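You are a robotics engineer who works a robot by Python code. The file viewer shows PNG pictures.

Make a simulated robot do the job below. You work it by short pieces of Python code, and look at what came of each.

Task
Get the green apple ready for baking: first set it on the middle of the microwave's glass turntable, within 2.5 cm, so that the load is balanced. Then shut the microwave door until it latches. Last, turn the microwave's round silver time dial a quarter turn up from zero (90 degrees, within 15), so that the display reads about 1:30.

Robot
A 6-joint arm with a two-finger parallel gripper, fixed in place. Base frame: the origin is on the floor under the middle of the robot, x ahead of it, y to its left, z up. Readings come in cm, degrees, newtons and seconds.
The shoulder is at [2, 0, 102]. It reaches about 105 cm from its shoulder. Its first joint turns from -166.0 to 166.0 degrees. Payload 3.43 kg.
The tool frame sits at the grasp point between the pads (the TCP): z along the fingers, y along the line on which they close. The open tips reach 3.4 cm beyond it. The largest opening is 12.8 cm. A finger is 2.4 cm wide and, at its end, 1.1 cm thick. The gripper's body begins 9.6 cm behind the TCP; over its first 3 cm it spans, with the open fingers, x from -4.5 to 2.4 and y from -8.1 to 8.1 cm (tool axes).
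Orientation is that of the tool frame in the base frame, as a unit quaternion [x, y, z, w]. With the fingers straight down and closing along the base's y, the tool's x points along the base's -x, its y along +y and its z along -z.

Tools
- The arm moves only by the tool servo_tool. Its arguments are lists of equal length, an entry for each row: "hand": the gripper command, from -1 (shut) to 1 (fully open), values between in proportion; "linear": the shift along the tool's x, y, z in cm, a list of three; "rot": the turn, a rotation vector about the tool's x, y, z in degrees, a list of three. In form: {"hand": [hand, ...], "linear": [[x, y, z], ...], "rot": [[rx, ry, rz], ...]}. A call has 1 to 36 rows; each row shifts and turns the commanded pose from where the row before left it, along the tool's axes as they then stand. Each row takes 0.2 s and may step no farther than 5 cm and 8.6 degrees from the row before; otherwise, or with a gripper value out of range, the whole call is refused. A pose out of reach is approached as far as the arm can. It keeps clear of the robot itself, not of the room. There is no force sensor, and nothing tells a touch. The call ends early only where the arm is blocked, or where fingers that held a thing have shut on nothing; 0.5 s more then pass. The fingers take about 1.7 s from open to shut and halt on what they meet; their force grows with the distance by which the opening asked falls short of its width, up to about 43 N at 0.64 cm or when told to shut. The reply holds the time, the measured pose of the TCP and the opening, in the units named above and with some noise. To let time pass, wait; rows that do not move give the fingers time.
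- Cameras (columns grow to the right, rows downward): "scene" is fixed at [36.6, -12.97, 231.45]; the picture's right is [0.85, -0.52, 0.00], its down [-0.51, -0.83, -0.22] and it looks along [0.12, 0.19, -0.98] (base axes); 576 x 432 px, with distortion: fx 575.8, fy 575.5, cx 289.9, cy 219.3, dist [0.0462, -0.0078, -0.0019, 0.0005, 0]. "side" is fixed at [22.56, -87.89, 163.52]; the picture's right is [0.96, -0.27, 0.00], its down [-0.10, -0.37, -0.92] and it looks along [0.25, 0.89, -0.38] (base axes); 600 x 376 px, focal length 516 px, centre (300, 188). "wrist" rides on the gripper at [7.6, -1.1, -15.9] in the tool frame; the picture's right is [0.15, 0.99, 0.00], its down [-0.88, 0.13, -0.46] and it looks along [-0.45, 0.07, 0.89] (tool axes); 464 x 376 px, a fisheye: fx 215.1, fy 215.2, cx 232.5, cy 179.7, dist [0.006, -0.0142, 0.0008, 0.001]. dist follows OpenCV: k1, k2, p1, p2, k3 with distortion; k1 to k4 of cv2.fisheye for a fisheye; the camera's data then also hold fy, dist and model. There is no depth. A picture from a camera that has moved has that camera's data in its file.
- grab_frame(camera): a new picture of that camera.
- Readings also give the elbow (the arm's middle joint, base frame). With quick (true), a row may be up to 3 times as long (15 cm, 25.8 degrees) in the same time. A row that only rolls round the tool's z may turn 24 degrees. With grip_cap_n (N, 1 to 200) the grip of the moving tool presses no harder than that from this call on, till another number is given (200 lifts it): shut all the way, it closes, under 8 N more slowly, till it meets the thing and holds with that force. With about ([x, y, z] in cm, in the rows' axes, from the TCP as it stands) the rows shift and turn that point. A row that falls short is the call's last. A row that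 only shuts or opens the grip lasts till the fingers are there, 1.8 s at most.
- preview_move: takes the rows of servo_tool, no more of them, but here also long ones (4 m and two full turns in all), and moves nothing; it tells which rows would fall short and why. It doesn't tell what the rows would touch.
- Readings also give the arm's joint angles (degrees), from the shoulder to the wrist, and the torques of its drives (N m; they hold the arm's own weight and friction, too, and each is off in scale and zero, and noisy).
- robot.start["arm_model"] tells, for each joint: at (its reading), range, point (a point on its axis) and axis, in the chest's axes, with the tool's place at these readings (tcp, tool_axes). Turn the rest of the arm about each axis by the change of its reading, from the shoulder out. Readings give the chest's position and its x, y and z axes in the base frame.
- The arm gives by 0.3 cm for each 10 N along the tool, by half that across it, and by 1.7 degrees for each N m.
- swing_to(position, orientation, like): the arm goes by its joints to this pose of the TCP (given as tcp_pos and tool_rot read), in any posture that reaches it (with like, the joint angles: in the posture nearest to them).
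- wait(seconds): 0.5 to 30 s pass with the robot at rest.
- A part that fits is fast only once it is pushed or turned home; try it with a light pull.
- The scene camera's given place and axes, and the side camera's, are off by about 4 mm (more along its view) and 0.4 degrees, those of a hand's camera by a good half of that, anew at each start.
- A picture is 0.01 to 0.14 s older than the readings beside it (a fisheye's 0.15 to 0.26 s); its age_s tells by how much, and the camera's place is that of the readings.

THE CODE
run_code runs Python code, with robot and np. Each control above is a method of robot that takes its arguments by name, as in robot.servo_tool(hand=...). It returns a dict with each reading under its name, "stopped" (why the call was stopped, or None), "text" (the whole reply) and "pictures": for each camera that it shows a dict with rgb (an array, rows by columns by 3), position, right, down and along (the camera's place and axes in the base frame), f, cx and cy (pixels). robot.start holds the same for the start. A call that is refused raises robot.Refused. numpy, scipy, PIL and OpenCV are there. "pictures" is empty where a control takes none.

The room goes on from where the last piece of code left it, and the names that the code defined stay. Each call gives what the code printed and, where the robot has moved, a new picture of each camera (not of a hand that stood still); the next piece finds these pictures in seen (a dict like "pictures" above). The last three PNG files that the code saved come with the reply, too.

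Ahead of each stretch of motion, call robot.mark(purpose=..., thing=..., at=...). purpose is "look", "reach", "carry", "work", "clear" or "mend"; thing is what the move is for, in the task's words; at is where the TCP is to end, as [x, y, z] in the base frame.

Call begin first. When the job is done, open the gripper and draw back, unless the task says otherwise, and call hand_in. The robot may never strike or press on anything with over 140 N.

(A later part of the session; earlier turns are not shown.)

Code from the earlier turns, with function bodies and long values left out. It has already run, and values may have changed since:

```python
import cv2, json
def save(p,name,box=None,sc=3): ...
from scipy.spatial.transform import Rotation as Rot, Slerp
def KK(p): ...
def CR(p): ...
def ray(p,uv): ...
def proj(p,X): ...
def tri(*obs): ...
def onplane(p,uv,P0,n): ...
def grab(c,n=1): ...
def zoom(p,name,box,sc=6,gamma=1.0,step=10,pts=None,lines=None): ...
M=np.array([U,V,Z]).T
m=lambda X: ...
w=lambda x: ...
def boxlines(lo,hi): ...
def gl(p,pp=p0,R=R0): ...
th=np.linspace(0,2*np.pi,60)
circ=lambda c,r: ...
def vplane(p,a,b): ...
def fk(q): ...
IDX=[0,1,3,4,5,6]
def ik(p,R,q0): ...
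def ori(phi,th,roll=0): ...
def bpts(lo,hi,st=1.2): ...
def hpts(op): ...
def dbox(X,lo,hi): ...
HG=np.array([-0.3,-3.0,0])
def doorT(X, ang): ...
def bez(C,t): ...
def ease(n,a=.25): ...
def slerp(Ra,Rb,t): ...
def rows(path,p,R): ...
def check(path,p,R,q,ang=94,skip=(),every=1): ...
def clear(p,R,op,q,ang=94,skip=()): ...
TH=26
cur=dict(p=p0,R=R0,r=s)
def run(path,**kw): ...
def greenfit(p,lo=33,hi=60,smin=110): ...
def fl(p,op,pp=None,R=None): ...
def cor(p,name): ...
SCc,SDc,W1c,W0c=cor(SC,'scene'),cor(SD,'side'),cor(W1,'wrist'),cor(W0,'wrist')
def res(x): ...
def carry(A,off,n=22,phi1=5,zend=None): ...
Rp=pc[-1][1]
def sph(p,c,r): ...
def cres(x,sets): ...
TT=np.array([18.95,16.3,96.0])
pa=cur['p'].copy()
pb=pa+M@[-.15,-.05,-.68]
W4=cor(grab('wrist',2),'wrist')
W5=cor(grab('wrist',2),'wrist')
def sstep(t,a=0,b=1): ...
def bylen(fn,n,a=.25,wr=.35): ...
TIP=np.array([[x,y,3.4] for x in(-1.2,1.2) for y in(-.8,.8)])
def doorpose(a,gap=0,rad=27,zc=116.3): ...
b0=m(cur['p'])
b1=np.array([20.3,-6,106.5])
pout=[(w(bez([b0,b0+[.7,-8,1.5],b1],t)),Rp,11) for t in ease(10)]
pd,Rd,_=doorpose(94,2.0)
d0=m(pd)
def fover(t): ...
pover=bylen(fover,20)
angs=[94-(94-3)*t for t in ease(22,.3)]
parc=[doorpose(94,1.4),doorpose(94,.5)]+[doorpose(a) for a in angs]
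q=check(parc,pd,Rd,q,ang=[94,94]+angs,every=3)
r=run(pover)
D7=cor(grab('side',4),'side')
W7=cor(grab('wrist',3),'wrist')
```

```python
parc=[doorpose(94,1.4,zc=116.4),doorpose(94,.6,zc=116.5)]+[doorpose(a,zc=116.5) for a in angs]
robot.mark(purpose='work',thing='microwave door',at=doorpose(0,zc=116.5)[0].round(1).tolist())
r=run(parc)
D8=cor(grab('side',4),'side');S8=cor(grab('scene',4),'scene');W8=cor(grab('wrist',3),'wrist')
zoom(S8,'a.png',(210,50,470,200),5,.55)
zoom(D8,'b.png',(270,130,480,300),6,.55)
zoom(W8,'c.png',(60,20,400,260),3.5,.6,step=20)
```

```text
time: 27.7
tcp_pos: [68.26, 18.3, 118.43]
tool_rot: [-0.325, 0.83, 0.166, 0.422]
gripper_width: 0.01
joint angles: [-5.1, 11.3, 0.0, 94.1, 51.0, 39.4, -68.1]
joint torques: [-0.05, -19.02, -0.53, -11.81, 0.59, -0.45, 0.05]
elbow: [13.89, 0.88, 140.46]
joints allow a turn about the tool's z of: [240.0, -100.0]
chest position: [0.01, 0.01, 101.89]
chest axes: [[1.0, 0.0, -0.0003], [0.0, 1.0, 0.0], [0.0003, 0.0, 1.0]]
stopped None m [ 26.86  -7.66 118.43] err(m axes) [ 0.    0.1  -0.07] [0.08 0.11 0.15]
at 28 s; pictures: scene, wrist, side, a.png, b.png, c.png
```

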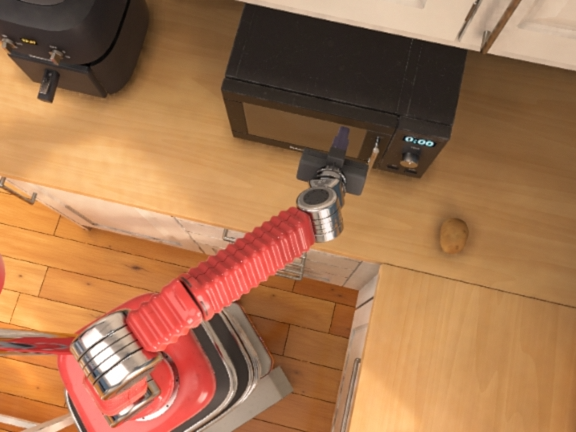

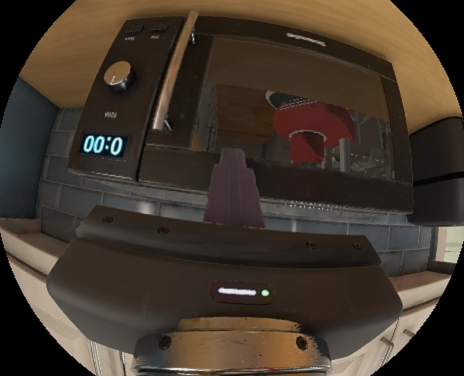

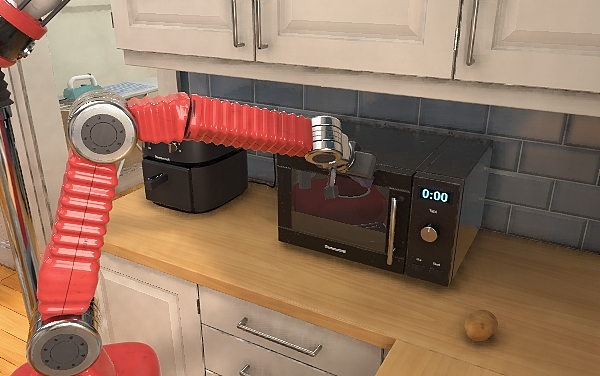

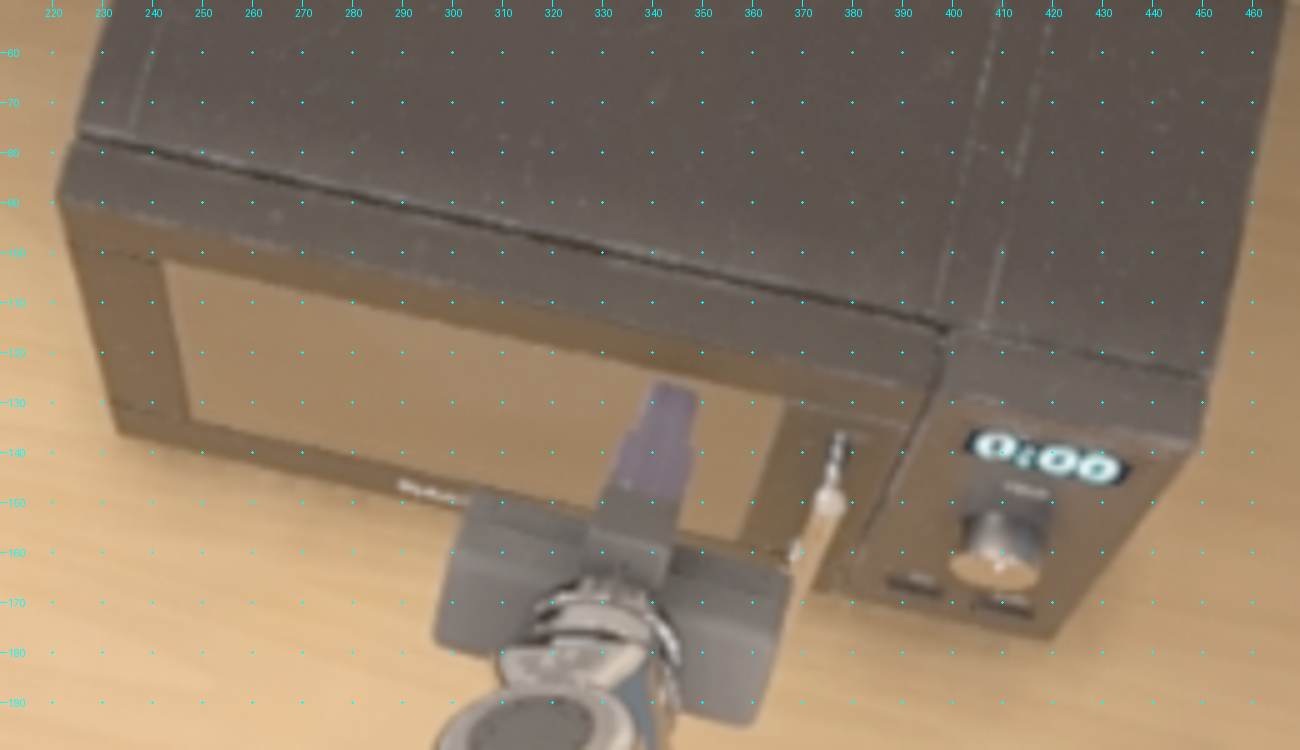

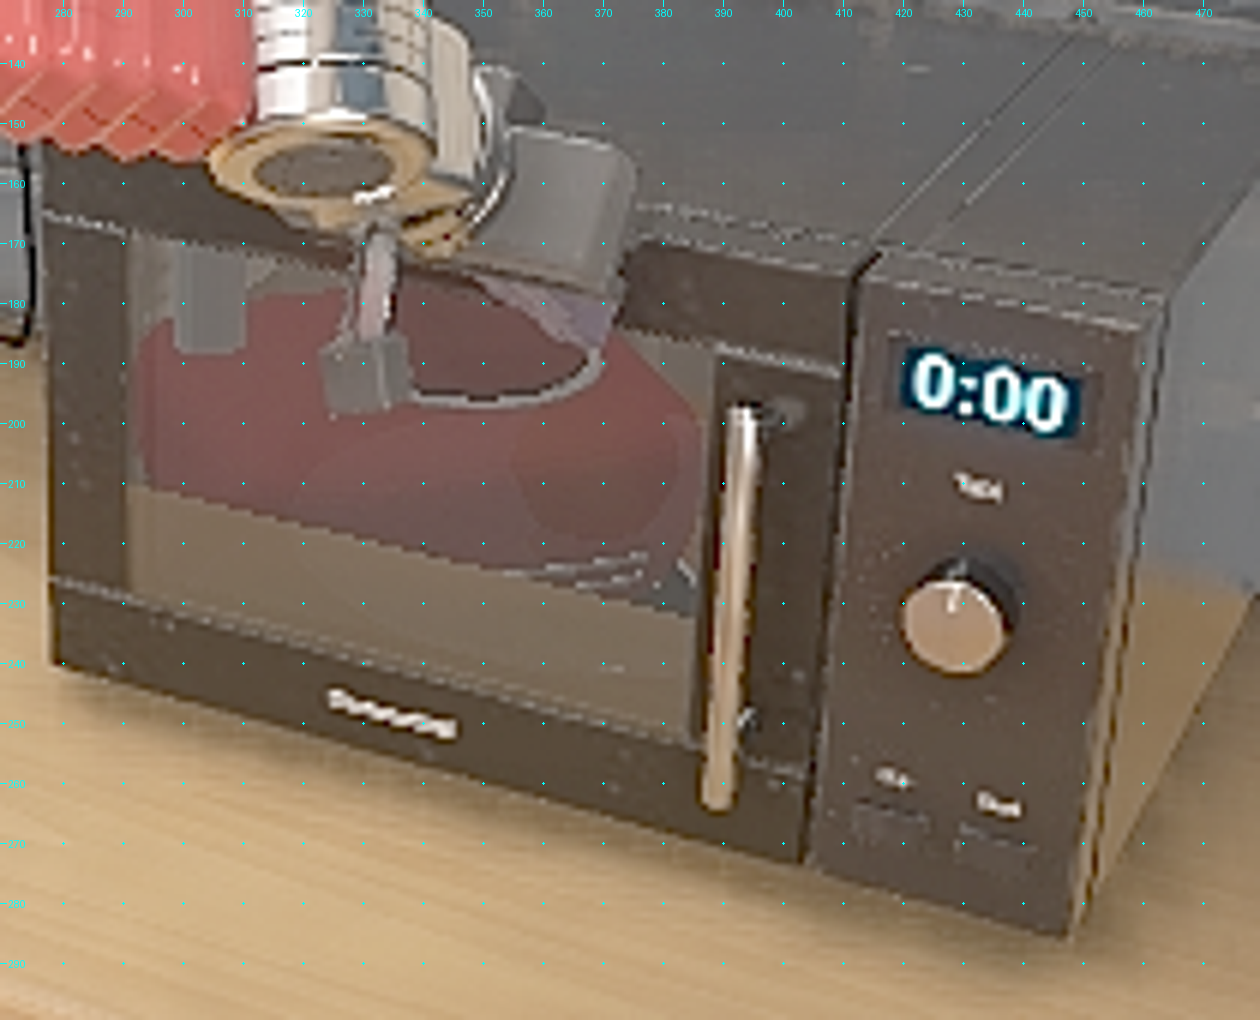

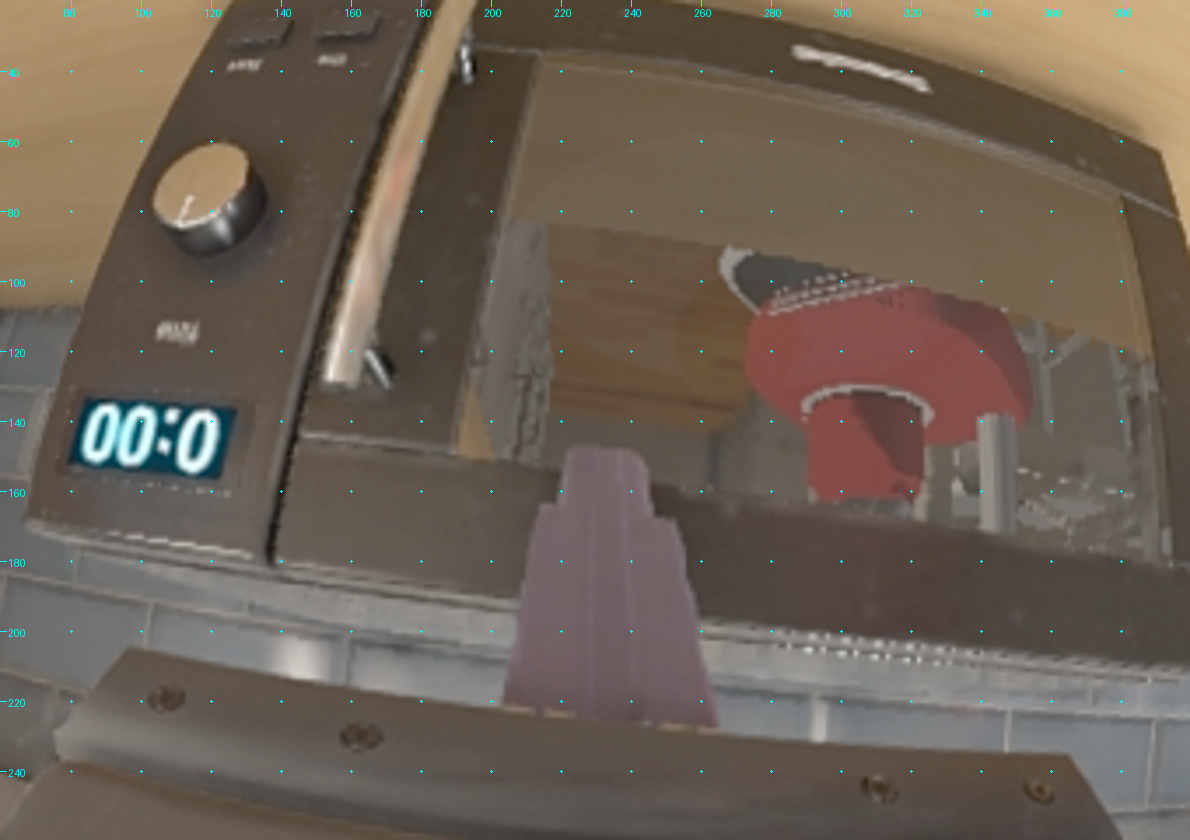

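```python
ph=[doorpose(2,zc=116.5),doorpose(.9,zc=116.5),doorpose(.1,zc=116.5),doorpose(0,-.3,zc=116.5)]
robot.mark(purpose='work',thing='microwave door',at=ph[-1][0].round(1).tolist())
t0=np.array(cur['r']['joint torques'])
r=run(ph)
def force(dt,q,pt):
    J=[]
    p_,R_,_=fk(q)
    for i in IDX:
        q2=q.copy();q2[i]+=.01;p2,R2,_=fk(q2);J.append((p2+R2@pt-p_-R_@pt)/100/np.radians(.01))
    return np.linalg.lstsq(np.array(J),dt[IDX],rcond=None)[0]@M
print('force',force(np.array(r['joint torques'])-t0,cur['q'],np.array([0,0,3.4])))
D9=cor(grab('side',4),'side');S9=cor(grab('scene',4),'scene');W9=cor(grab('wrist',4),'wrist')
zoom(S9,'a.png',(330,90,470,190),8,.55)
zoom(D9,'b.png',(370,160,470,295),8,.55)
zoom(W9,'c.png',(55,20,205,190),6,.6)
for a,b,bx in((D8,D9,(380,200,402,275)),(D8,D9,(415,180,460,275)),(S8,S9,(366,120,396,158))):
    g_=[cv2.cvtColor(p['rgb'],cv2.COLOR_RGB2GRAY)[bx[1]:bx[3],bx[0]:bx[2]].astype(np.float32) for p in(a,b)]
    print(cv2.findTransformECC(g_[0],g_[1],np.eye(2,3,dtype=np.float32),cv2.MOTION_TRANSLATION)[1][:,2])
X,e=tri((SCc,(408.6,164)),(SDc,(428.5,233.9)),(W8,(117.3,72)));print('dial',m(X),e)
```

```text
time: 28.7
tcp_pos: [69.06, 19.03, 118.29]
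tool_rot: [-0.336, 0.822, 0.173, 0.427]
gripper_width: 0.01
joint angles: [-5.1, 13.1, 0.0, 92.5, 53.2, 40.3, -71.1]
joint torques: [-6.54, -16.93, -0.35, -16.33, 2.61, -1.46, 0.04]
elbow: [15.12, 1.11, 140.04]
joints allow a turn about the tool's z of: [240.0, -100.0]
chest position: [-0.04, -0.01, 101.89]
chest axes: [[1.0, 0.0, 0.0002], [0.0, 1.0, 0.0003], [-0.0002, -0.0003, 1.0]]
stopped None m [ 26.9   -6.58 118.29] err(m axes) [-0.1  -0.55 -0.16] [ 0.13  0.16 -0.08]
force [ 0.72 21.01  0.64]
[-0.    0.02]
[-0. -0.]
[ 0.   -0.02]
dial [ 42.87  -4.73 106.35] [0.5  0.19 0.52]
at 29 s; pictures: scene, wrist, side, a.png, b.png, c.png
```

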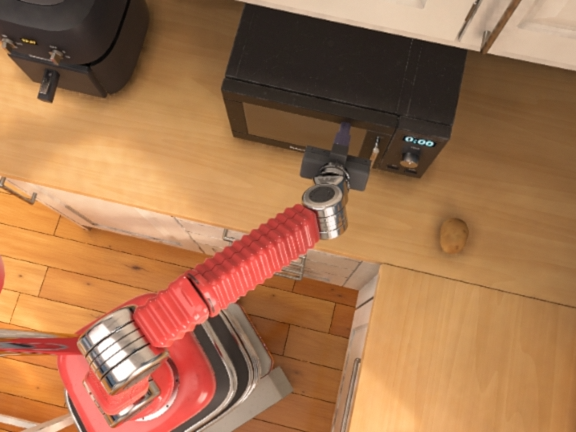

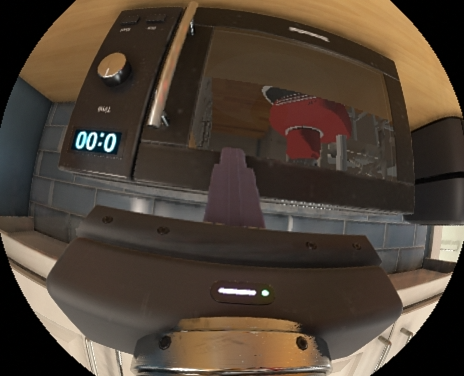

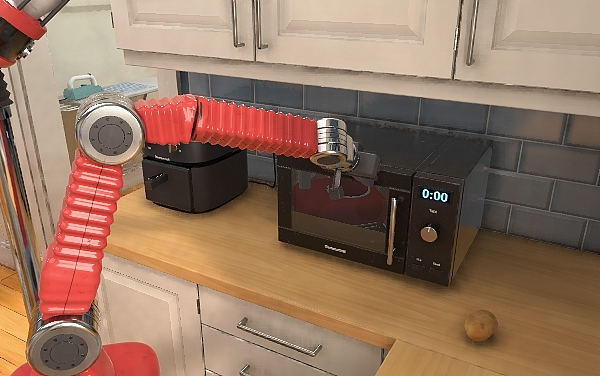

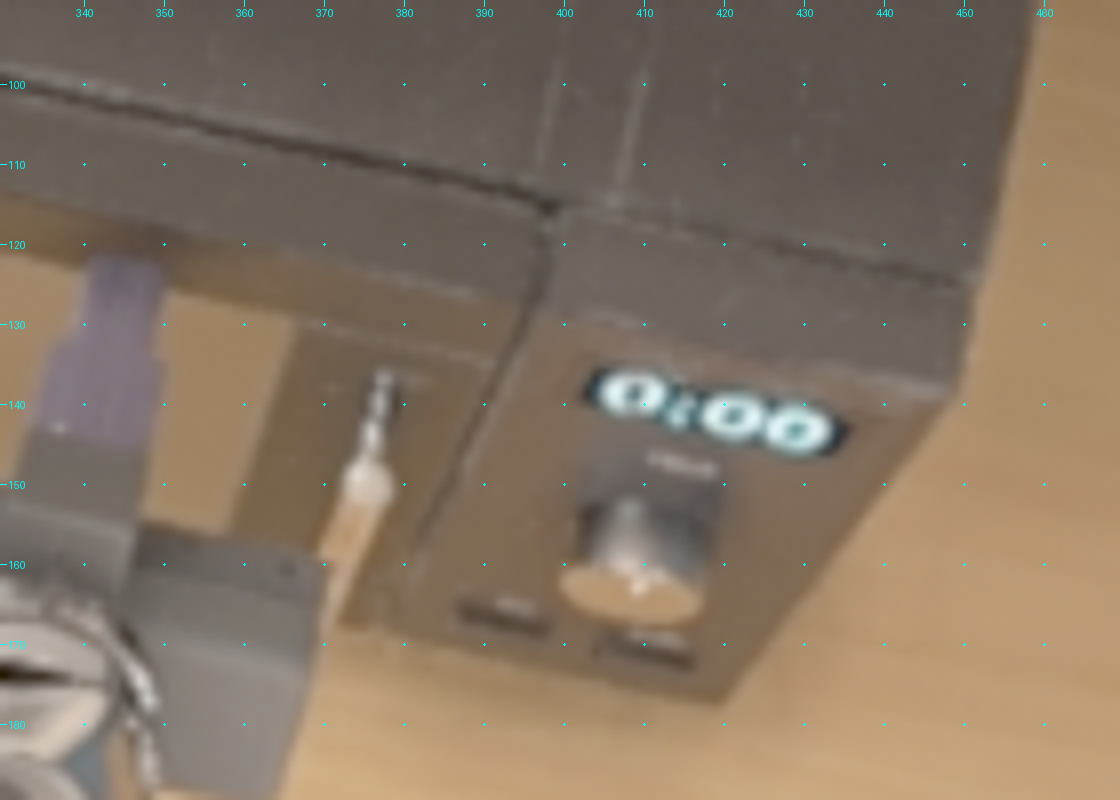

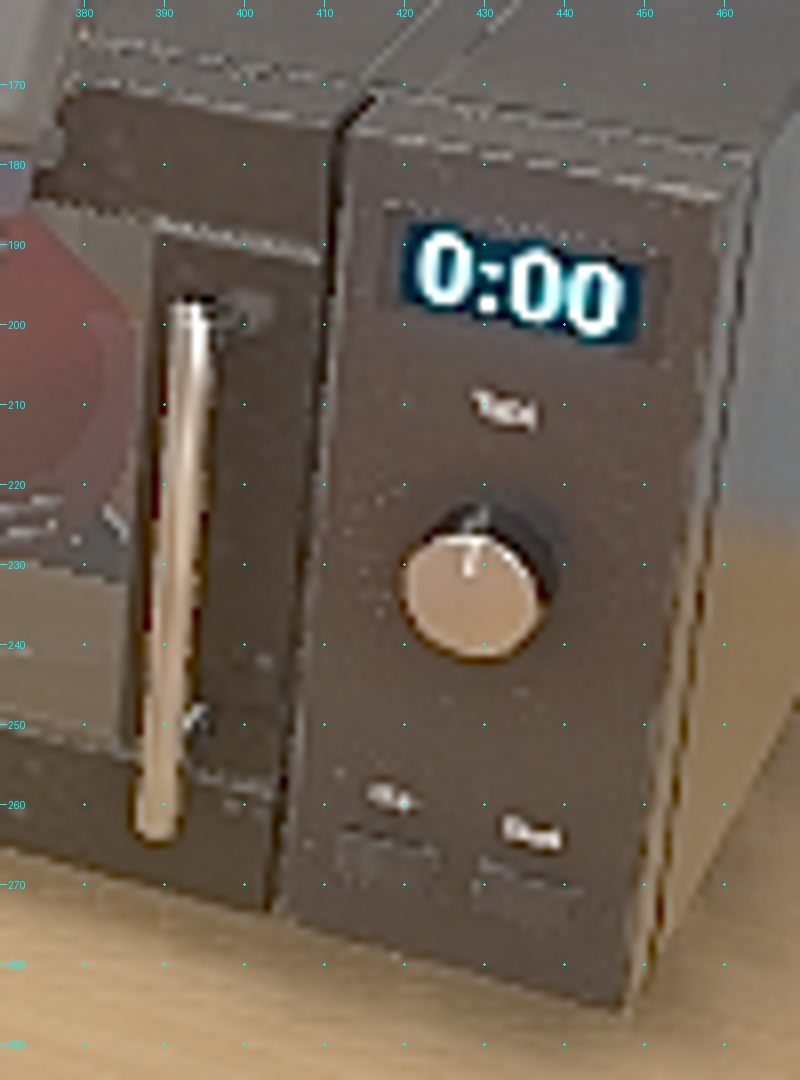

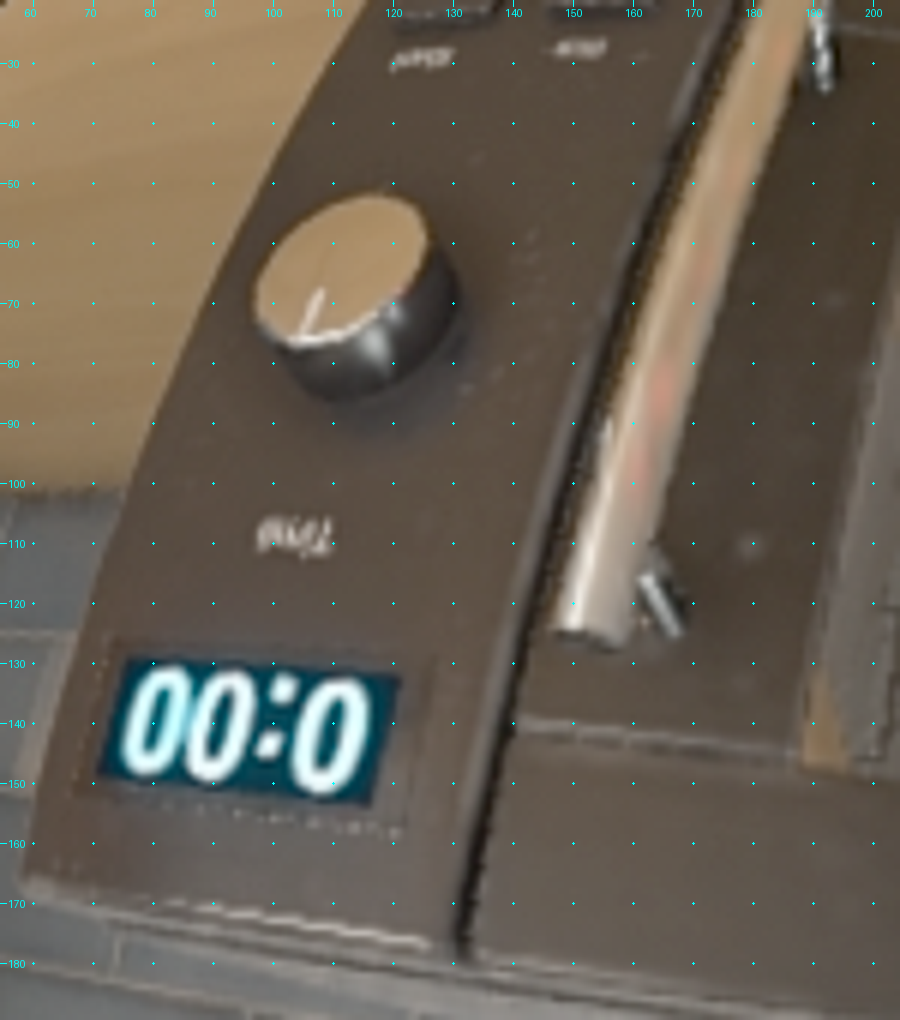

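```python
DL=np.array([43.1,-5.35,106.7]); Rk=ori(0,0)
c0=m(cur['p']); c1=np.array([DL[0],-11.3,DL[2]])
def fd(t): return w(bez([c0,c0+[0,-9,0],c1+[-5,-8,1],c1+[0,-4,0],c1],t)),ori(0,35*(1-sstep(t,0.05,.85))),6.6
pdl=bylen(fd,15)
q=check(pdl,cur['p'],cur['R'],cur['q'],ang=0)
ptest=[(w([DL[0],-6.9,DL[2]]),ori(0,0,a),4) for a in range(0,101,20)]
check(ptest,*pdl[-1][:2],q,ang=0,skip=[('fing','dial')])
pv=robot.preview_move(**rows(pdl+ptest,cur['p'],cur['R']))['text'];print(pv)
```

```text
n 15 max step 2.37 4.35
0 [ 27.   -6.5 118.4] [ -5.  13.  93.  54.  40. -72.]  [(0.2, 'fing', 'door'), (2.3, 'fing', 'handle'), (2.6, 'fing', 'top')]
1 [ 27.2  -8.  118.3] [ -4.  12.  95.  55.  41. -74.]  [(1.6, 'fing', 'door'), (2.1, 'fing', 'handle'), (4.0, 'fing', 'top')]
2 [ 27.9  -9.9 117.6] [ -2.  10.  98.  58.  41. -78.]  [(1.5, 'fing', 'handle'), (3.5, 'fing', 'door'), (6.0, 'fing', 'top')]
3 [ 29.  -11.8 116.6] [  1.  10. 101.  65.  42. -86.]  [(0.8, 'fing', 'handle'), (5.4, 'fing', 'door'), (6.6, 'fing', 'panel')]
4 [ 30.3 -13.2 115.5] [  4.  10. 104.  72.  43. -95.]  [(2.0, 'fing', 'handle'), (6.7, 'fing', 'door'), (7.2, 'fing', 'panel')]
5 [ 31.7 -14.3 114.2] [   7.   11.  106.   80.   45. -104.]  [(3.1, 'fing', 'handle'), (7.8, 'fing', 'door'), (7.8, 'fing', 'panel')]
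6 [ 33.3 -15.1 113. ] [   9.   13.  108.   88.   48. -113.]  [(4.1, 'fing', 'handle'), (7.9, 'fing', 'dial'), (8.5, 'fing', 'panel')]
7 [ 34.8 -15.6 111.8] [  11.   16.  109.   94.   52. -121.]  [(4.9, 'fing', 'handle'), (7.5, 'fing', 'dial'), (9.0, 'fing', 'panel')]
8 [ 36.4 -15.9 110.6] [  13.   19.  109.  100.   56. -127.]  [(4.8, 'fing', 'handle'), (7.3, 'fing', 'dial'), (9.3, 'fing', 'panel')]
9 [ 38.  -15.9 109.4] [  14.   23.  108.  105.   61. -133.]  [(4.8, 'fing', 'handle'), (7.1, 'fing', 'dial'), (9.4, 'fing', 'panel')]
10 [ 39.7 -15.6 108.4] [  15.   27.  107.  109.   65. -137.]  [(4.5, 'fing', 'handle'), (6.7, 'fing', 'dial'), (8.9, 'body', 'counter2')]
11 [ 41.4 -14.7 107.4] [  15.   32.  104.  112.   68. -139.]  [(4.1, 'fing', 'handle'), (5.9, 'fing', 'dial'), (6.8, 'body', 'counter2')]
12 [ 42.6 -13.2 106.8] [  15.   35.  100.  113.   69. -139.]  [(3.7, 'fing', 'handle'), (4.5, 'fing', 'dial'), (5.9, 'body', 'counter2')]
13 [ 43.1 -11.8 106.7] [  14.   36.   98.  113.   68. -139.]  [(3.3, 'fing', 'dial'), (3.5, 'fing', 'handle'), (5.4, 'fing', 'panel')]
14 [ 43.1 -11.3 106.7] [  13.   37.   97.  114.   67. -139.]  [(2.8, 'fing', 'dial'), (3.4, 'fing', 'handle'), (4.9, 'fing', 'panel')]
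n 6 max step 4.4 20.0
0 [ 43.1  -6.9 106.7] [  10.   39.   92.  116.   64. -137.]  [(0.5, 'fing', 'panel'), (2.8, 'fing', 'door'), (3.0, 'fing', 'right')]
1 [ 43.1  -6.9 106.7] [  10.   39.   92.  116.   64. -117.]  [(0.5, 'fing', 'panel'), (2.5, 'fing', 'door'), (3.0, 'fing', 'right')]
2 [ 43.1  -6.9 106.7] [ 10.  39.  92. 116.  64. -97.]  [(0.5, 'fing', 'panel'), (2.7, 'fing', 'door'), (3.0, 'fing', 'right')]
3 [ 43.1  -6.9 106.7] [ 10.  39.  92. 116.  64. -77.]  [(0.5, 'fing', 'panel'), (3.0, 'fing', 'right'), (3.3, 'fing', 'door')]
4 [ 43.1  -6.9 106.7] [ 10.  39.  92. 116.  64. -57.]  [(0.5, 'fing', 'panel'), (3.0, 'fing', 'right'), (4.1, 'fing', 'door')]
5 [ 43.1  -6.9 106.7] [ 10.  39.  92. 116.  64. -37.]  [(0.5, 'fing', 'panel'), (3.0, 'fing', 'right'), (4.1, 'fing', 'door')]
every row is in reach
at 29 s; pictures: scene, wrist, side
```

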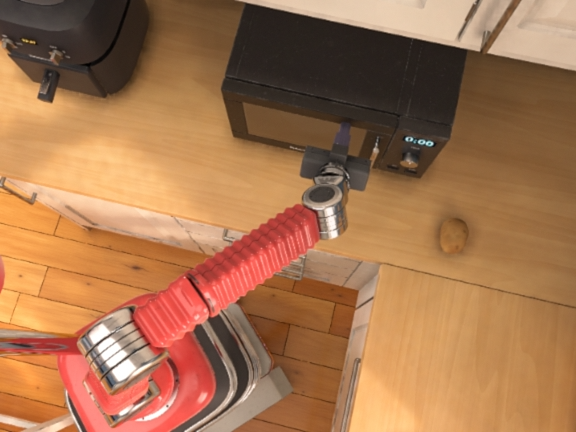

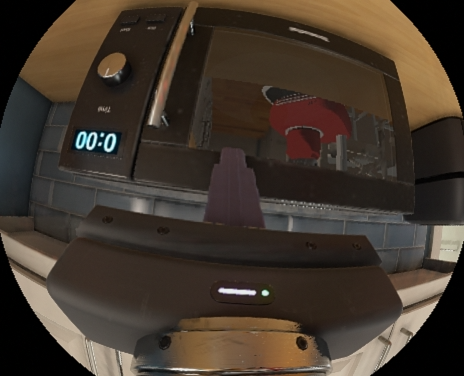

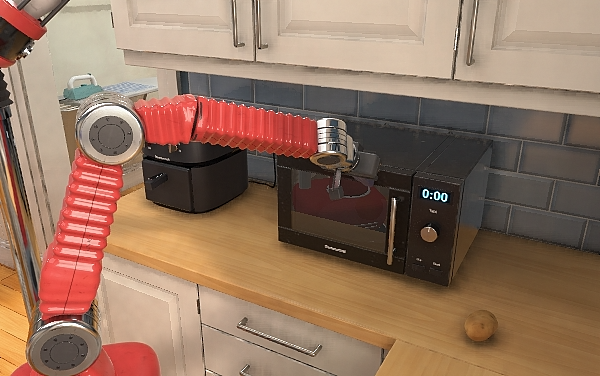

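```python
def fd(t): return w(bez([c0,c0+[0,-11.5,.5],c1+[-6,-7.5,1],c1+[0,-4,0],c1],t)),ori(0,35*(1-sstep(t,0.05,.85))),6.6
pdl=[(a,b,0 if i<3 else 6.6) for i,(a,b,_) in enumerate(bylen(fd,15))]
check(pdl[:7],cur['p'],cur['R'],cur['q'],ang=0)
robot.mark(purpose='reach',thing='time dial',at=w([DL[0],-6.9,DL[2]]).round(1).tolist())
r=run(pdl)
DA=cor(grab('side',4),'side');SA=cor(grab('scene',4),'scene');WA=grab('wrist',4)
def dcirc(c,r=2.0): return w(np.array(c)+r*np.c_[np.cos(th),0*th,np.sin(th)])[::3]
zoom(SA,'a.png',(360,125,450,225),9,.6,lines=fl(SA,6.6),pts=proj(SA,dcirc(DL)))
zoom(DA,'b.png',(370,200,460,280),10,.6,lines=fl(DA,6.6),pts=proj(DA,dcirc(DL)))
zoom(WA,'c.png',(170,100,300,200),9,.7,lines=fl(WA,6.6),pts=proj(WA,dcirc(DL)))
```

```text
n 7 max step 2.47 3.98
0 [ 27.   -6.6 118.5] [ -5.  13.  93.  54.  40. -72.]  [(0.2, 'fing', 'door'), (2.6, 'fing', 'top'), (5.3, 'fing', 'handle')]
1 [ 27.1  -8.1 118.4] [ -4.  12.  95.  55.  41. -73.]  [(1.7, 'fing', 'door'), (4.1, 'fing', 'top'), (5.3, 'fing', 'handle')]
2 [ 27.6 -10.2 118. ] [ -2.  10.  98.  57.  42. -77.]  [(3.8, 'fing', 'door'), (5.0, 'fing', 'handle'), (6.2, 'fing', 'top')]
3 [ 28.6 -12.3 117.1] [  1.   9. 101.  63.  42. -85.]  [(1.6, 'fing', 'handle'), (5.9, 'fing', 'door'), (7.3, 'fing', 'panel')]
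4 [ 29.8 -13.9 115.9] [  4.   9. 105.  71.  43. -94.]  [(2.8, 'fing', 'handle'), (7.5, 'fing', 'door'), (8.0, 'fing', 'panel')]
5 [ 31.3 -15.  114.6] [   7.   10.  107.   79.   45. -103.]  [(3.9, 'fing', 'handle'), (8.6, 'fing', 'door'), (8.6, 'fing', 'panel')]
6 [ 32.8 -15.8 113.3] [   9.   12.  109.   87.   48. -113.]  [(4.7, 'fing', 'handle'), (8.8, 'fing', 'dial'), (9.2, 'fing', 'panel')]
time: 32.1
tcp_pos: [77.09, 4.14, 106.5]
tool_rot: [-0.27, 0.655, 0.268, 0.653]
gripper_width: 6.56
joint angles: [13.3, 36.6, 0.0, 97.0, 113.2, 67.4, -138.3]
joint torques: [-0.46, -26.75, -0.41, -9.95, 0.8, 0.91, 0.05]
elbow: [28.49, -6.31, 131.78]
joints allow a turn about the tool's z of: [310.0, -30.0]
chest position: [0.02, 0.01, 101.89]
chest axes: [[1.0, 0.0, -0.0004], [0.0, 1.0, 0.0], [0.0004, 0.0, 1.0]]
stopped None m [ 43.15 -11.27 106.5 ] err(m axes) [ 0.05  0.03 -0.2 ] [-0.26  0.21 -0.09]
at 32 s; pictures: scene, wrist, side, a.png, b.png, c.png
```

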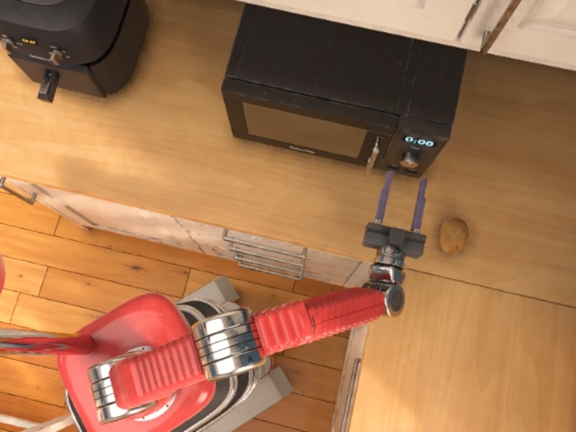

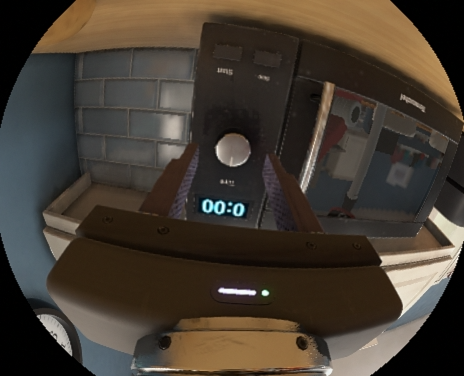

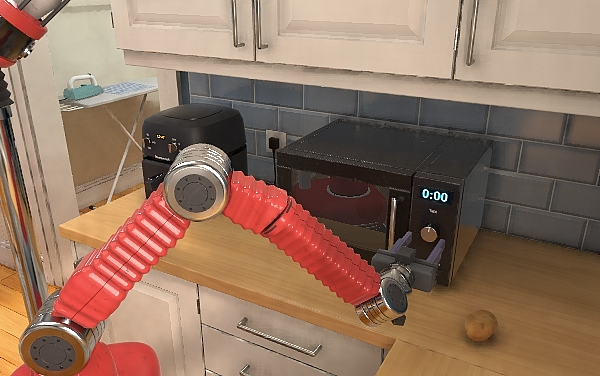

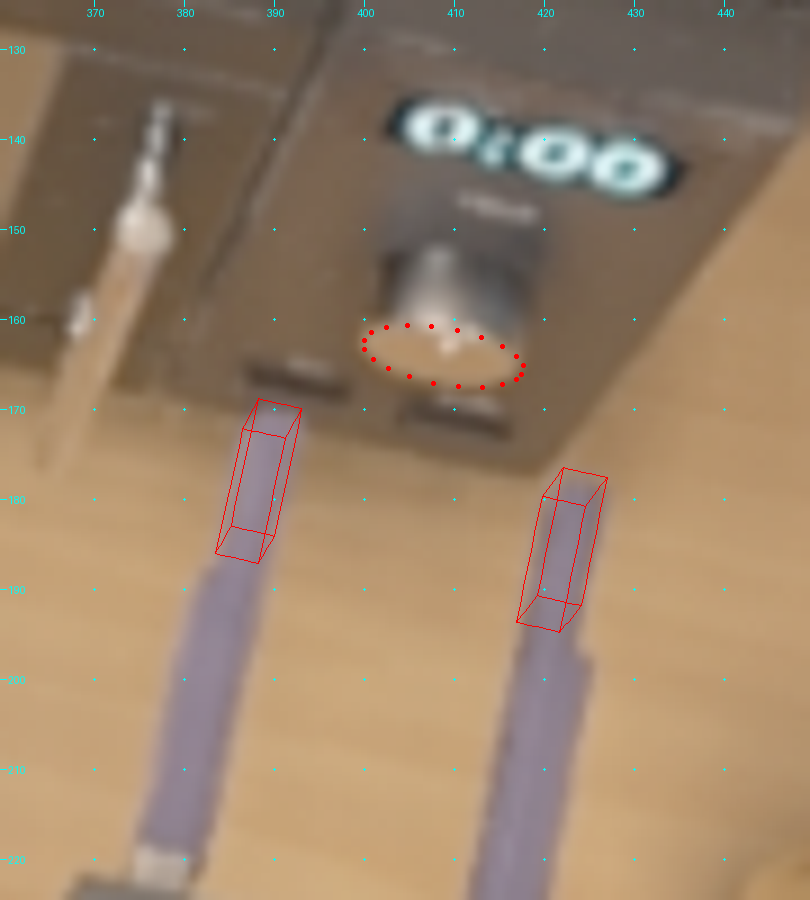

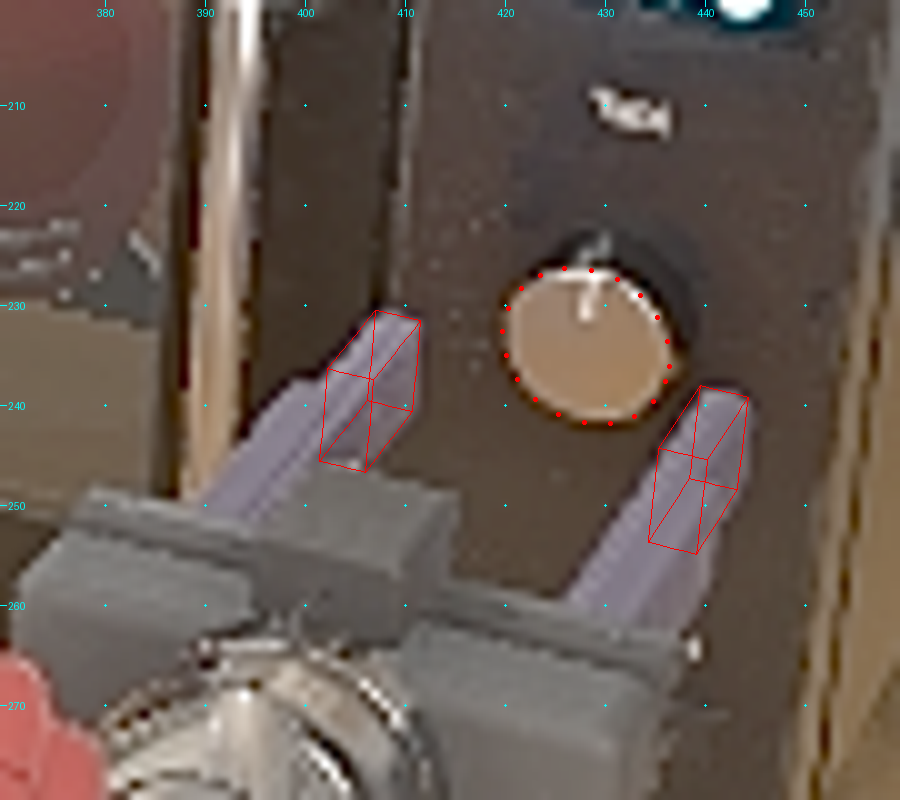

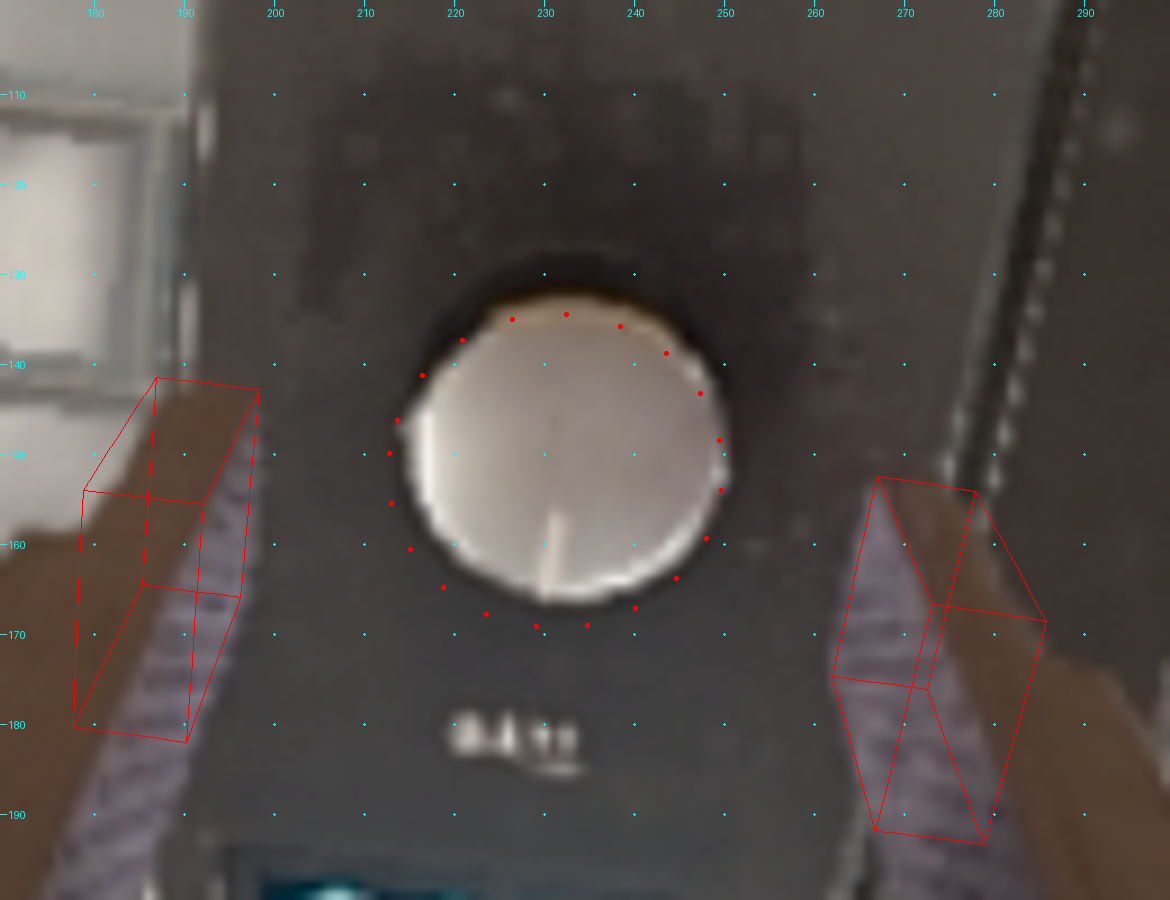

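```python
k0=m(cur['p']); k1=np.array([43.03,-6.9,106.74])
pin=[(w(k0+(k1-k0)*t),Rk,6.6) for t in ease(5)]
robot.mark(purpose='reach',thing='time dial',at=w(k1).round(1).tolist())
r=run(pin+[(w(k1),Rk,0)],grip_cap_n=20)
assert r['stopped'] is None and 3.4<r['gripper_width']<4.5
robot.mark(purpose='work',thing='time dial',at=w(k1).round(1).tolist())
r=run([(w(k1),ori(0,0,a),0) for a in (3,9,15)])
DB=cor(grab('side',3),'side');SB=cor(grab('scene',3),'scene');WB=grab('wrist',3)
zoom(SB,'a.png',(360,125,450,225),7,.6)
zoom(DB,'b.png',(380,175,470,270),7,.6)
zoom(WB,'c.png',(160,110,310,245),6,.7)
```

```text
time: 35.3
tcp_pos: [80.23, 7.52, 106.64]
tool_rot: [-0.27, 0.655, 0.27, 0.652]
gripper_width: 4.15
joint angles: [9.6, 39.3, 0.0, 91.8, 115.0, 63.9, -136.8]
joint torques: [2.19, -26.66, -0.27, -10.39, 1.4, 0.16, -0.01]
elbow: [29.93, -4.55, 130.23]
joints allow a turn about the tool's z of: [310.0, -30.0]
chest position: [0.02, 0.02, 101.89]
chest axes: [[1.0, 0.0, -0.0004], [0.0, 1.0, -0.0001], [0.0004, 0.0001, 1.0]]
stopped None m [ 42.94  -6.66 106.64] err(m axes) [-0.09  0.24 -0.1 ] [-0.45  0.23  0.09]
time: 36.4
tcp_pos: [80.23, 7.52, 106.62]
tool_rot: [-0.183, 0.682, 0.352, 0.614]
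gripper_width: 4.15
joint angles: [9.6, 39.4, 0.0, 91.9, 115.4, 64.1, -122.3]
joint torques: [2.53, -26.88, -0.43, -10.42, 1.29, 0.04, 0.08]
elbow: [30.04, -4.54, 130.4]
joints allow a turn about the tool's z of: [290.0, -50.0]
chest position: [0.02, 0.02, 101.89]
chest axes: [[1.0, 0.0, -0.0004], [0.0, 1.0, -0.0001], [0.0004, 0.0001, 1.0]]
stopped None m [ 42.94  -6.66 106.62] err(m axes) [-0.09  0.24 -0.12] [-0.41 -0.03 -0.19]
at 36 s; pictures: scene, wrist, side, a.png, b.png, c.png
```

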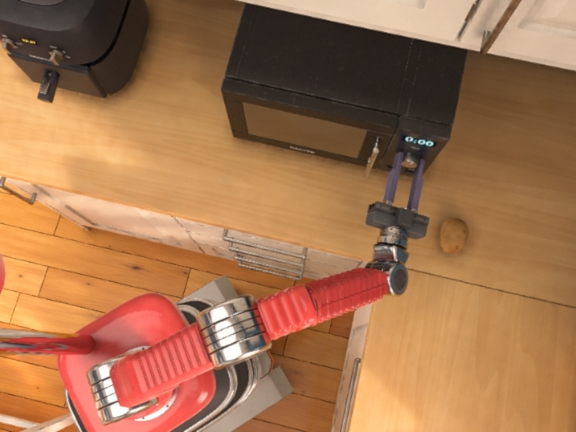

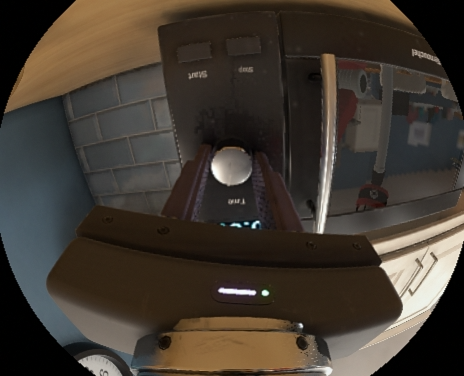

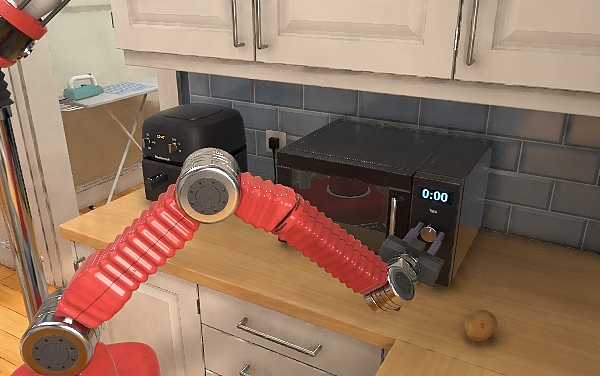

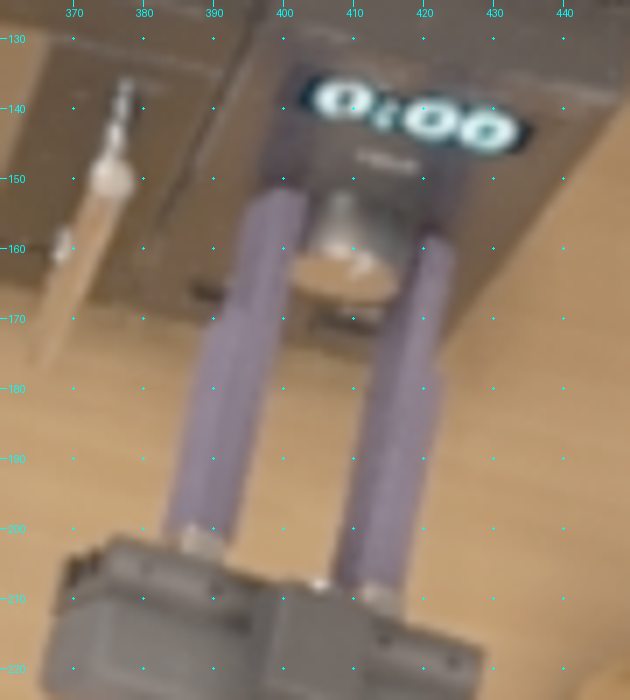

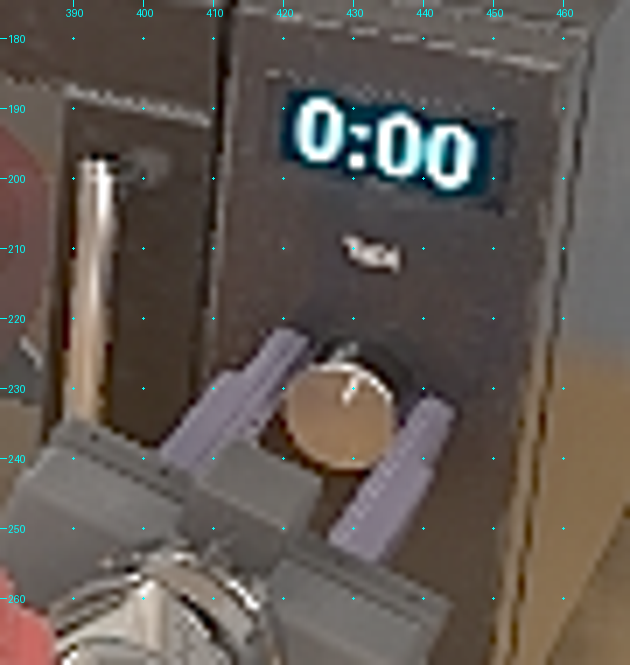

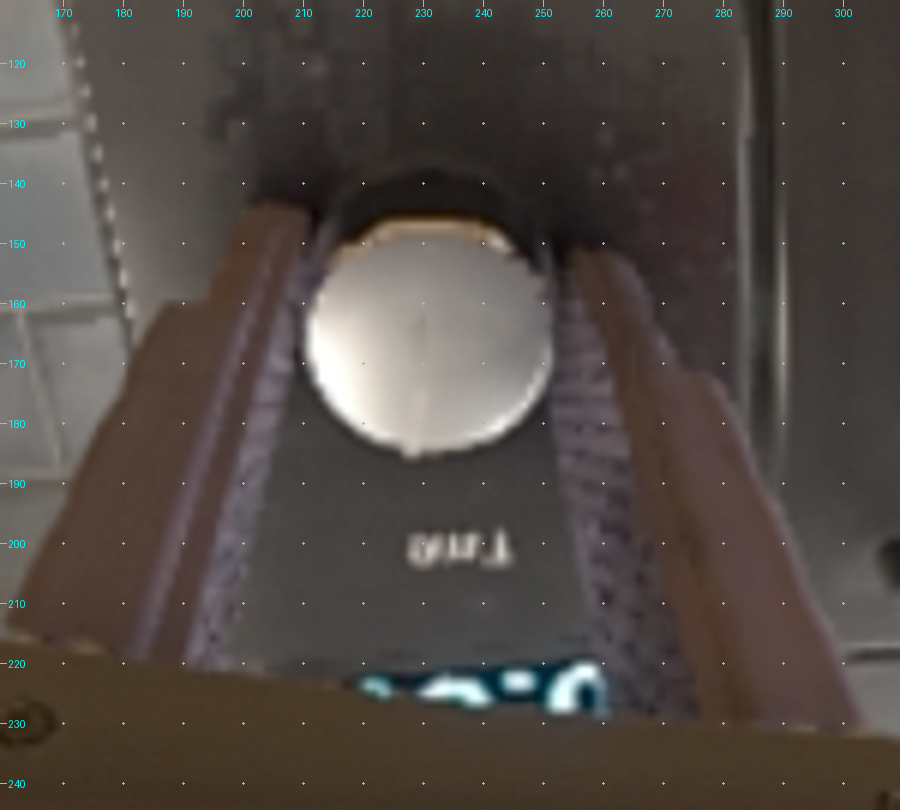

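```python
r=run([(w(k1),ori(0,0,a),0) for a in (19,25,31,35)])
DB=cor(grab('side',3),'side');WB=grab('wrist',3)
zoom(DB,'b.png',(380,175,470,270),7,.6)
zoom(WB,'c.png',(160,110,310,245),5,.9)
```

```text
time: 37.5
tcp_pos: [80.22, 7.52, 106.63]
tool_rot: [-0.063, 0.705, 0.452, 0.544]
gripper_width: 4.15
joint angles: [9.6, 39.3, 0.0, 91.9, 115.2, 64.0, -102.4]
joint torques: [2.98, -27.02, -0.36, -9.65, 0.88, 0.47, 0.09]
elbow: [29.98, -4.67, 130.71]
joints allow a turn about the tool's z of: [270.0, -70.0]
chest position: [0.03, 0.02, 101.89]
chest axes: [[1.0, 0.0, -0.0005], [0.0, 1.0, -0.0001], [0.0005, 0.0001, 1.0]]
stopped None m [ 42.93  -6.67 106.63] err(m axes) [-0.1   0.23 -0.11] [-0.29  0.25 -0.38]
at 37 s; pictures: scene, wrist, side, b.png, c.png
```

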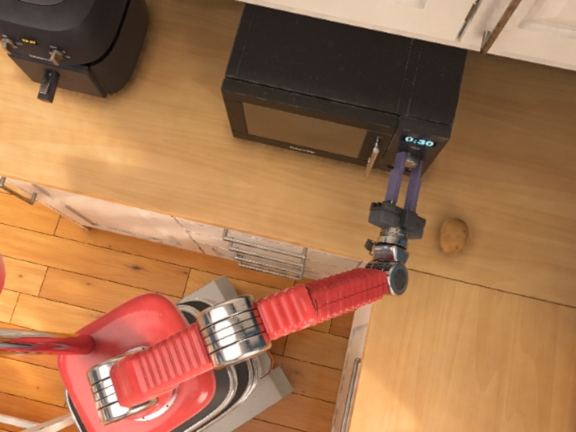

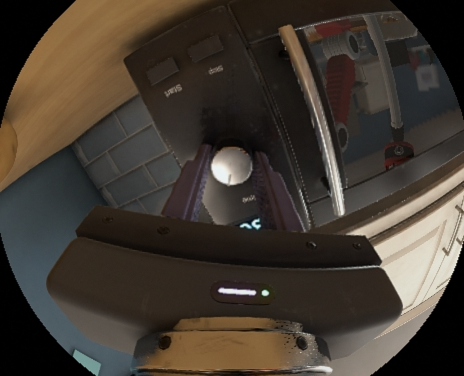

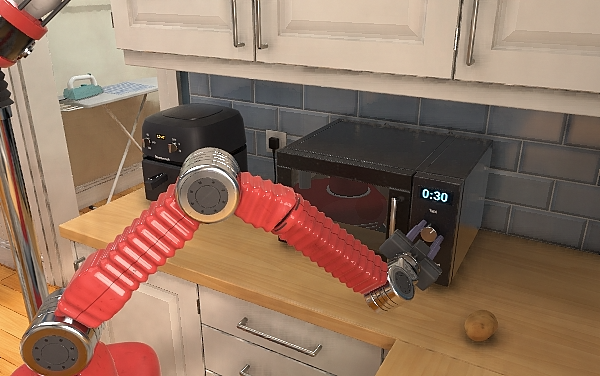

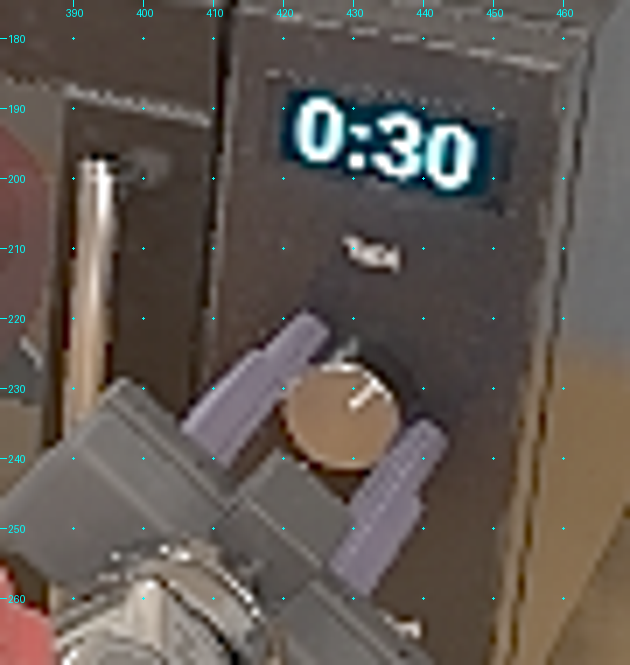

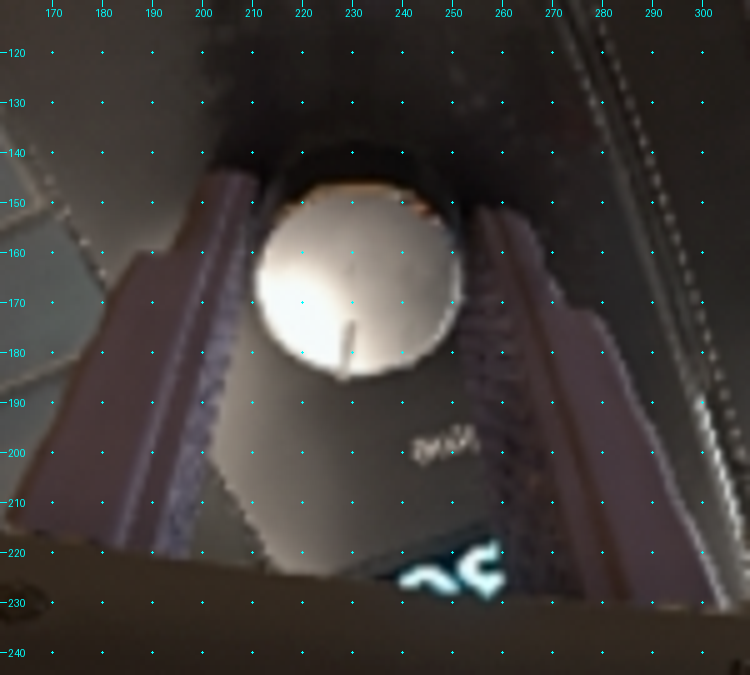

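```python
r=run([(w(k1),ori(0,0,35+55.5*t),0) for t in ease(9,.2)])
DB=cor(grab('side',3),'side');WB=grab('wrist',3)
zoom(DB,'b.png',(380,175,470,270),7,.6)
zoom(WB,'c.png',(160,110,330,245),5,.9)
```

```text
time: 39.8
tcp_pos: [80.22, 7.51, 106.63]
tool_rot: [0.273, 0.652, 0.654, 0.269]
gripper_width: 4.15
joint angles: [9.7, 39.3, 0.0, 91.8, 115.1, 64.1, -46.7]
joint torques: [3.52, -27.09, -0.38, -9.93, 1.37, 0.02, 0.06]
elbow: [29.89, -4.82, 130.24]
joints allow a turn about the tool's z of: [220.0, -120.0]
chest position: [0.02, 0.02, 101.89]
chest axes: [[1.0, 0.0, -0.0004], [0.0, 1.0, -0.0001], [0.0004, 0.0001, 1.0]]
stopped None m [ 42.94  -6.68 106.63] err(m axes) [-0.09  0.22 -0.11] [-0.02  0.47 -0.14]
at 40 s; pictures: scene, wrist, side, b.png, c.png
```

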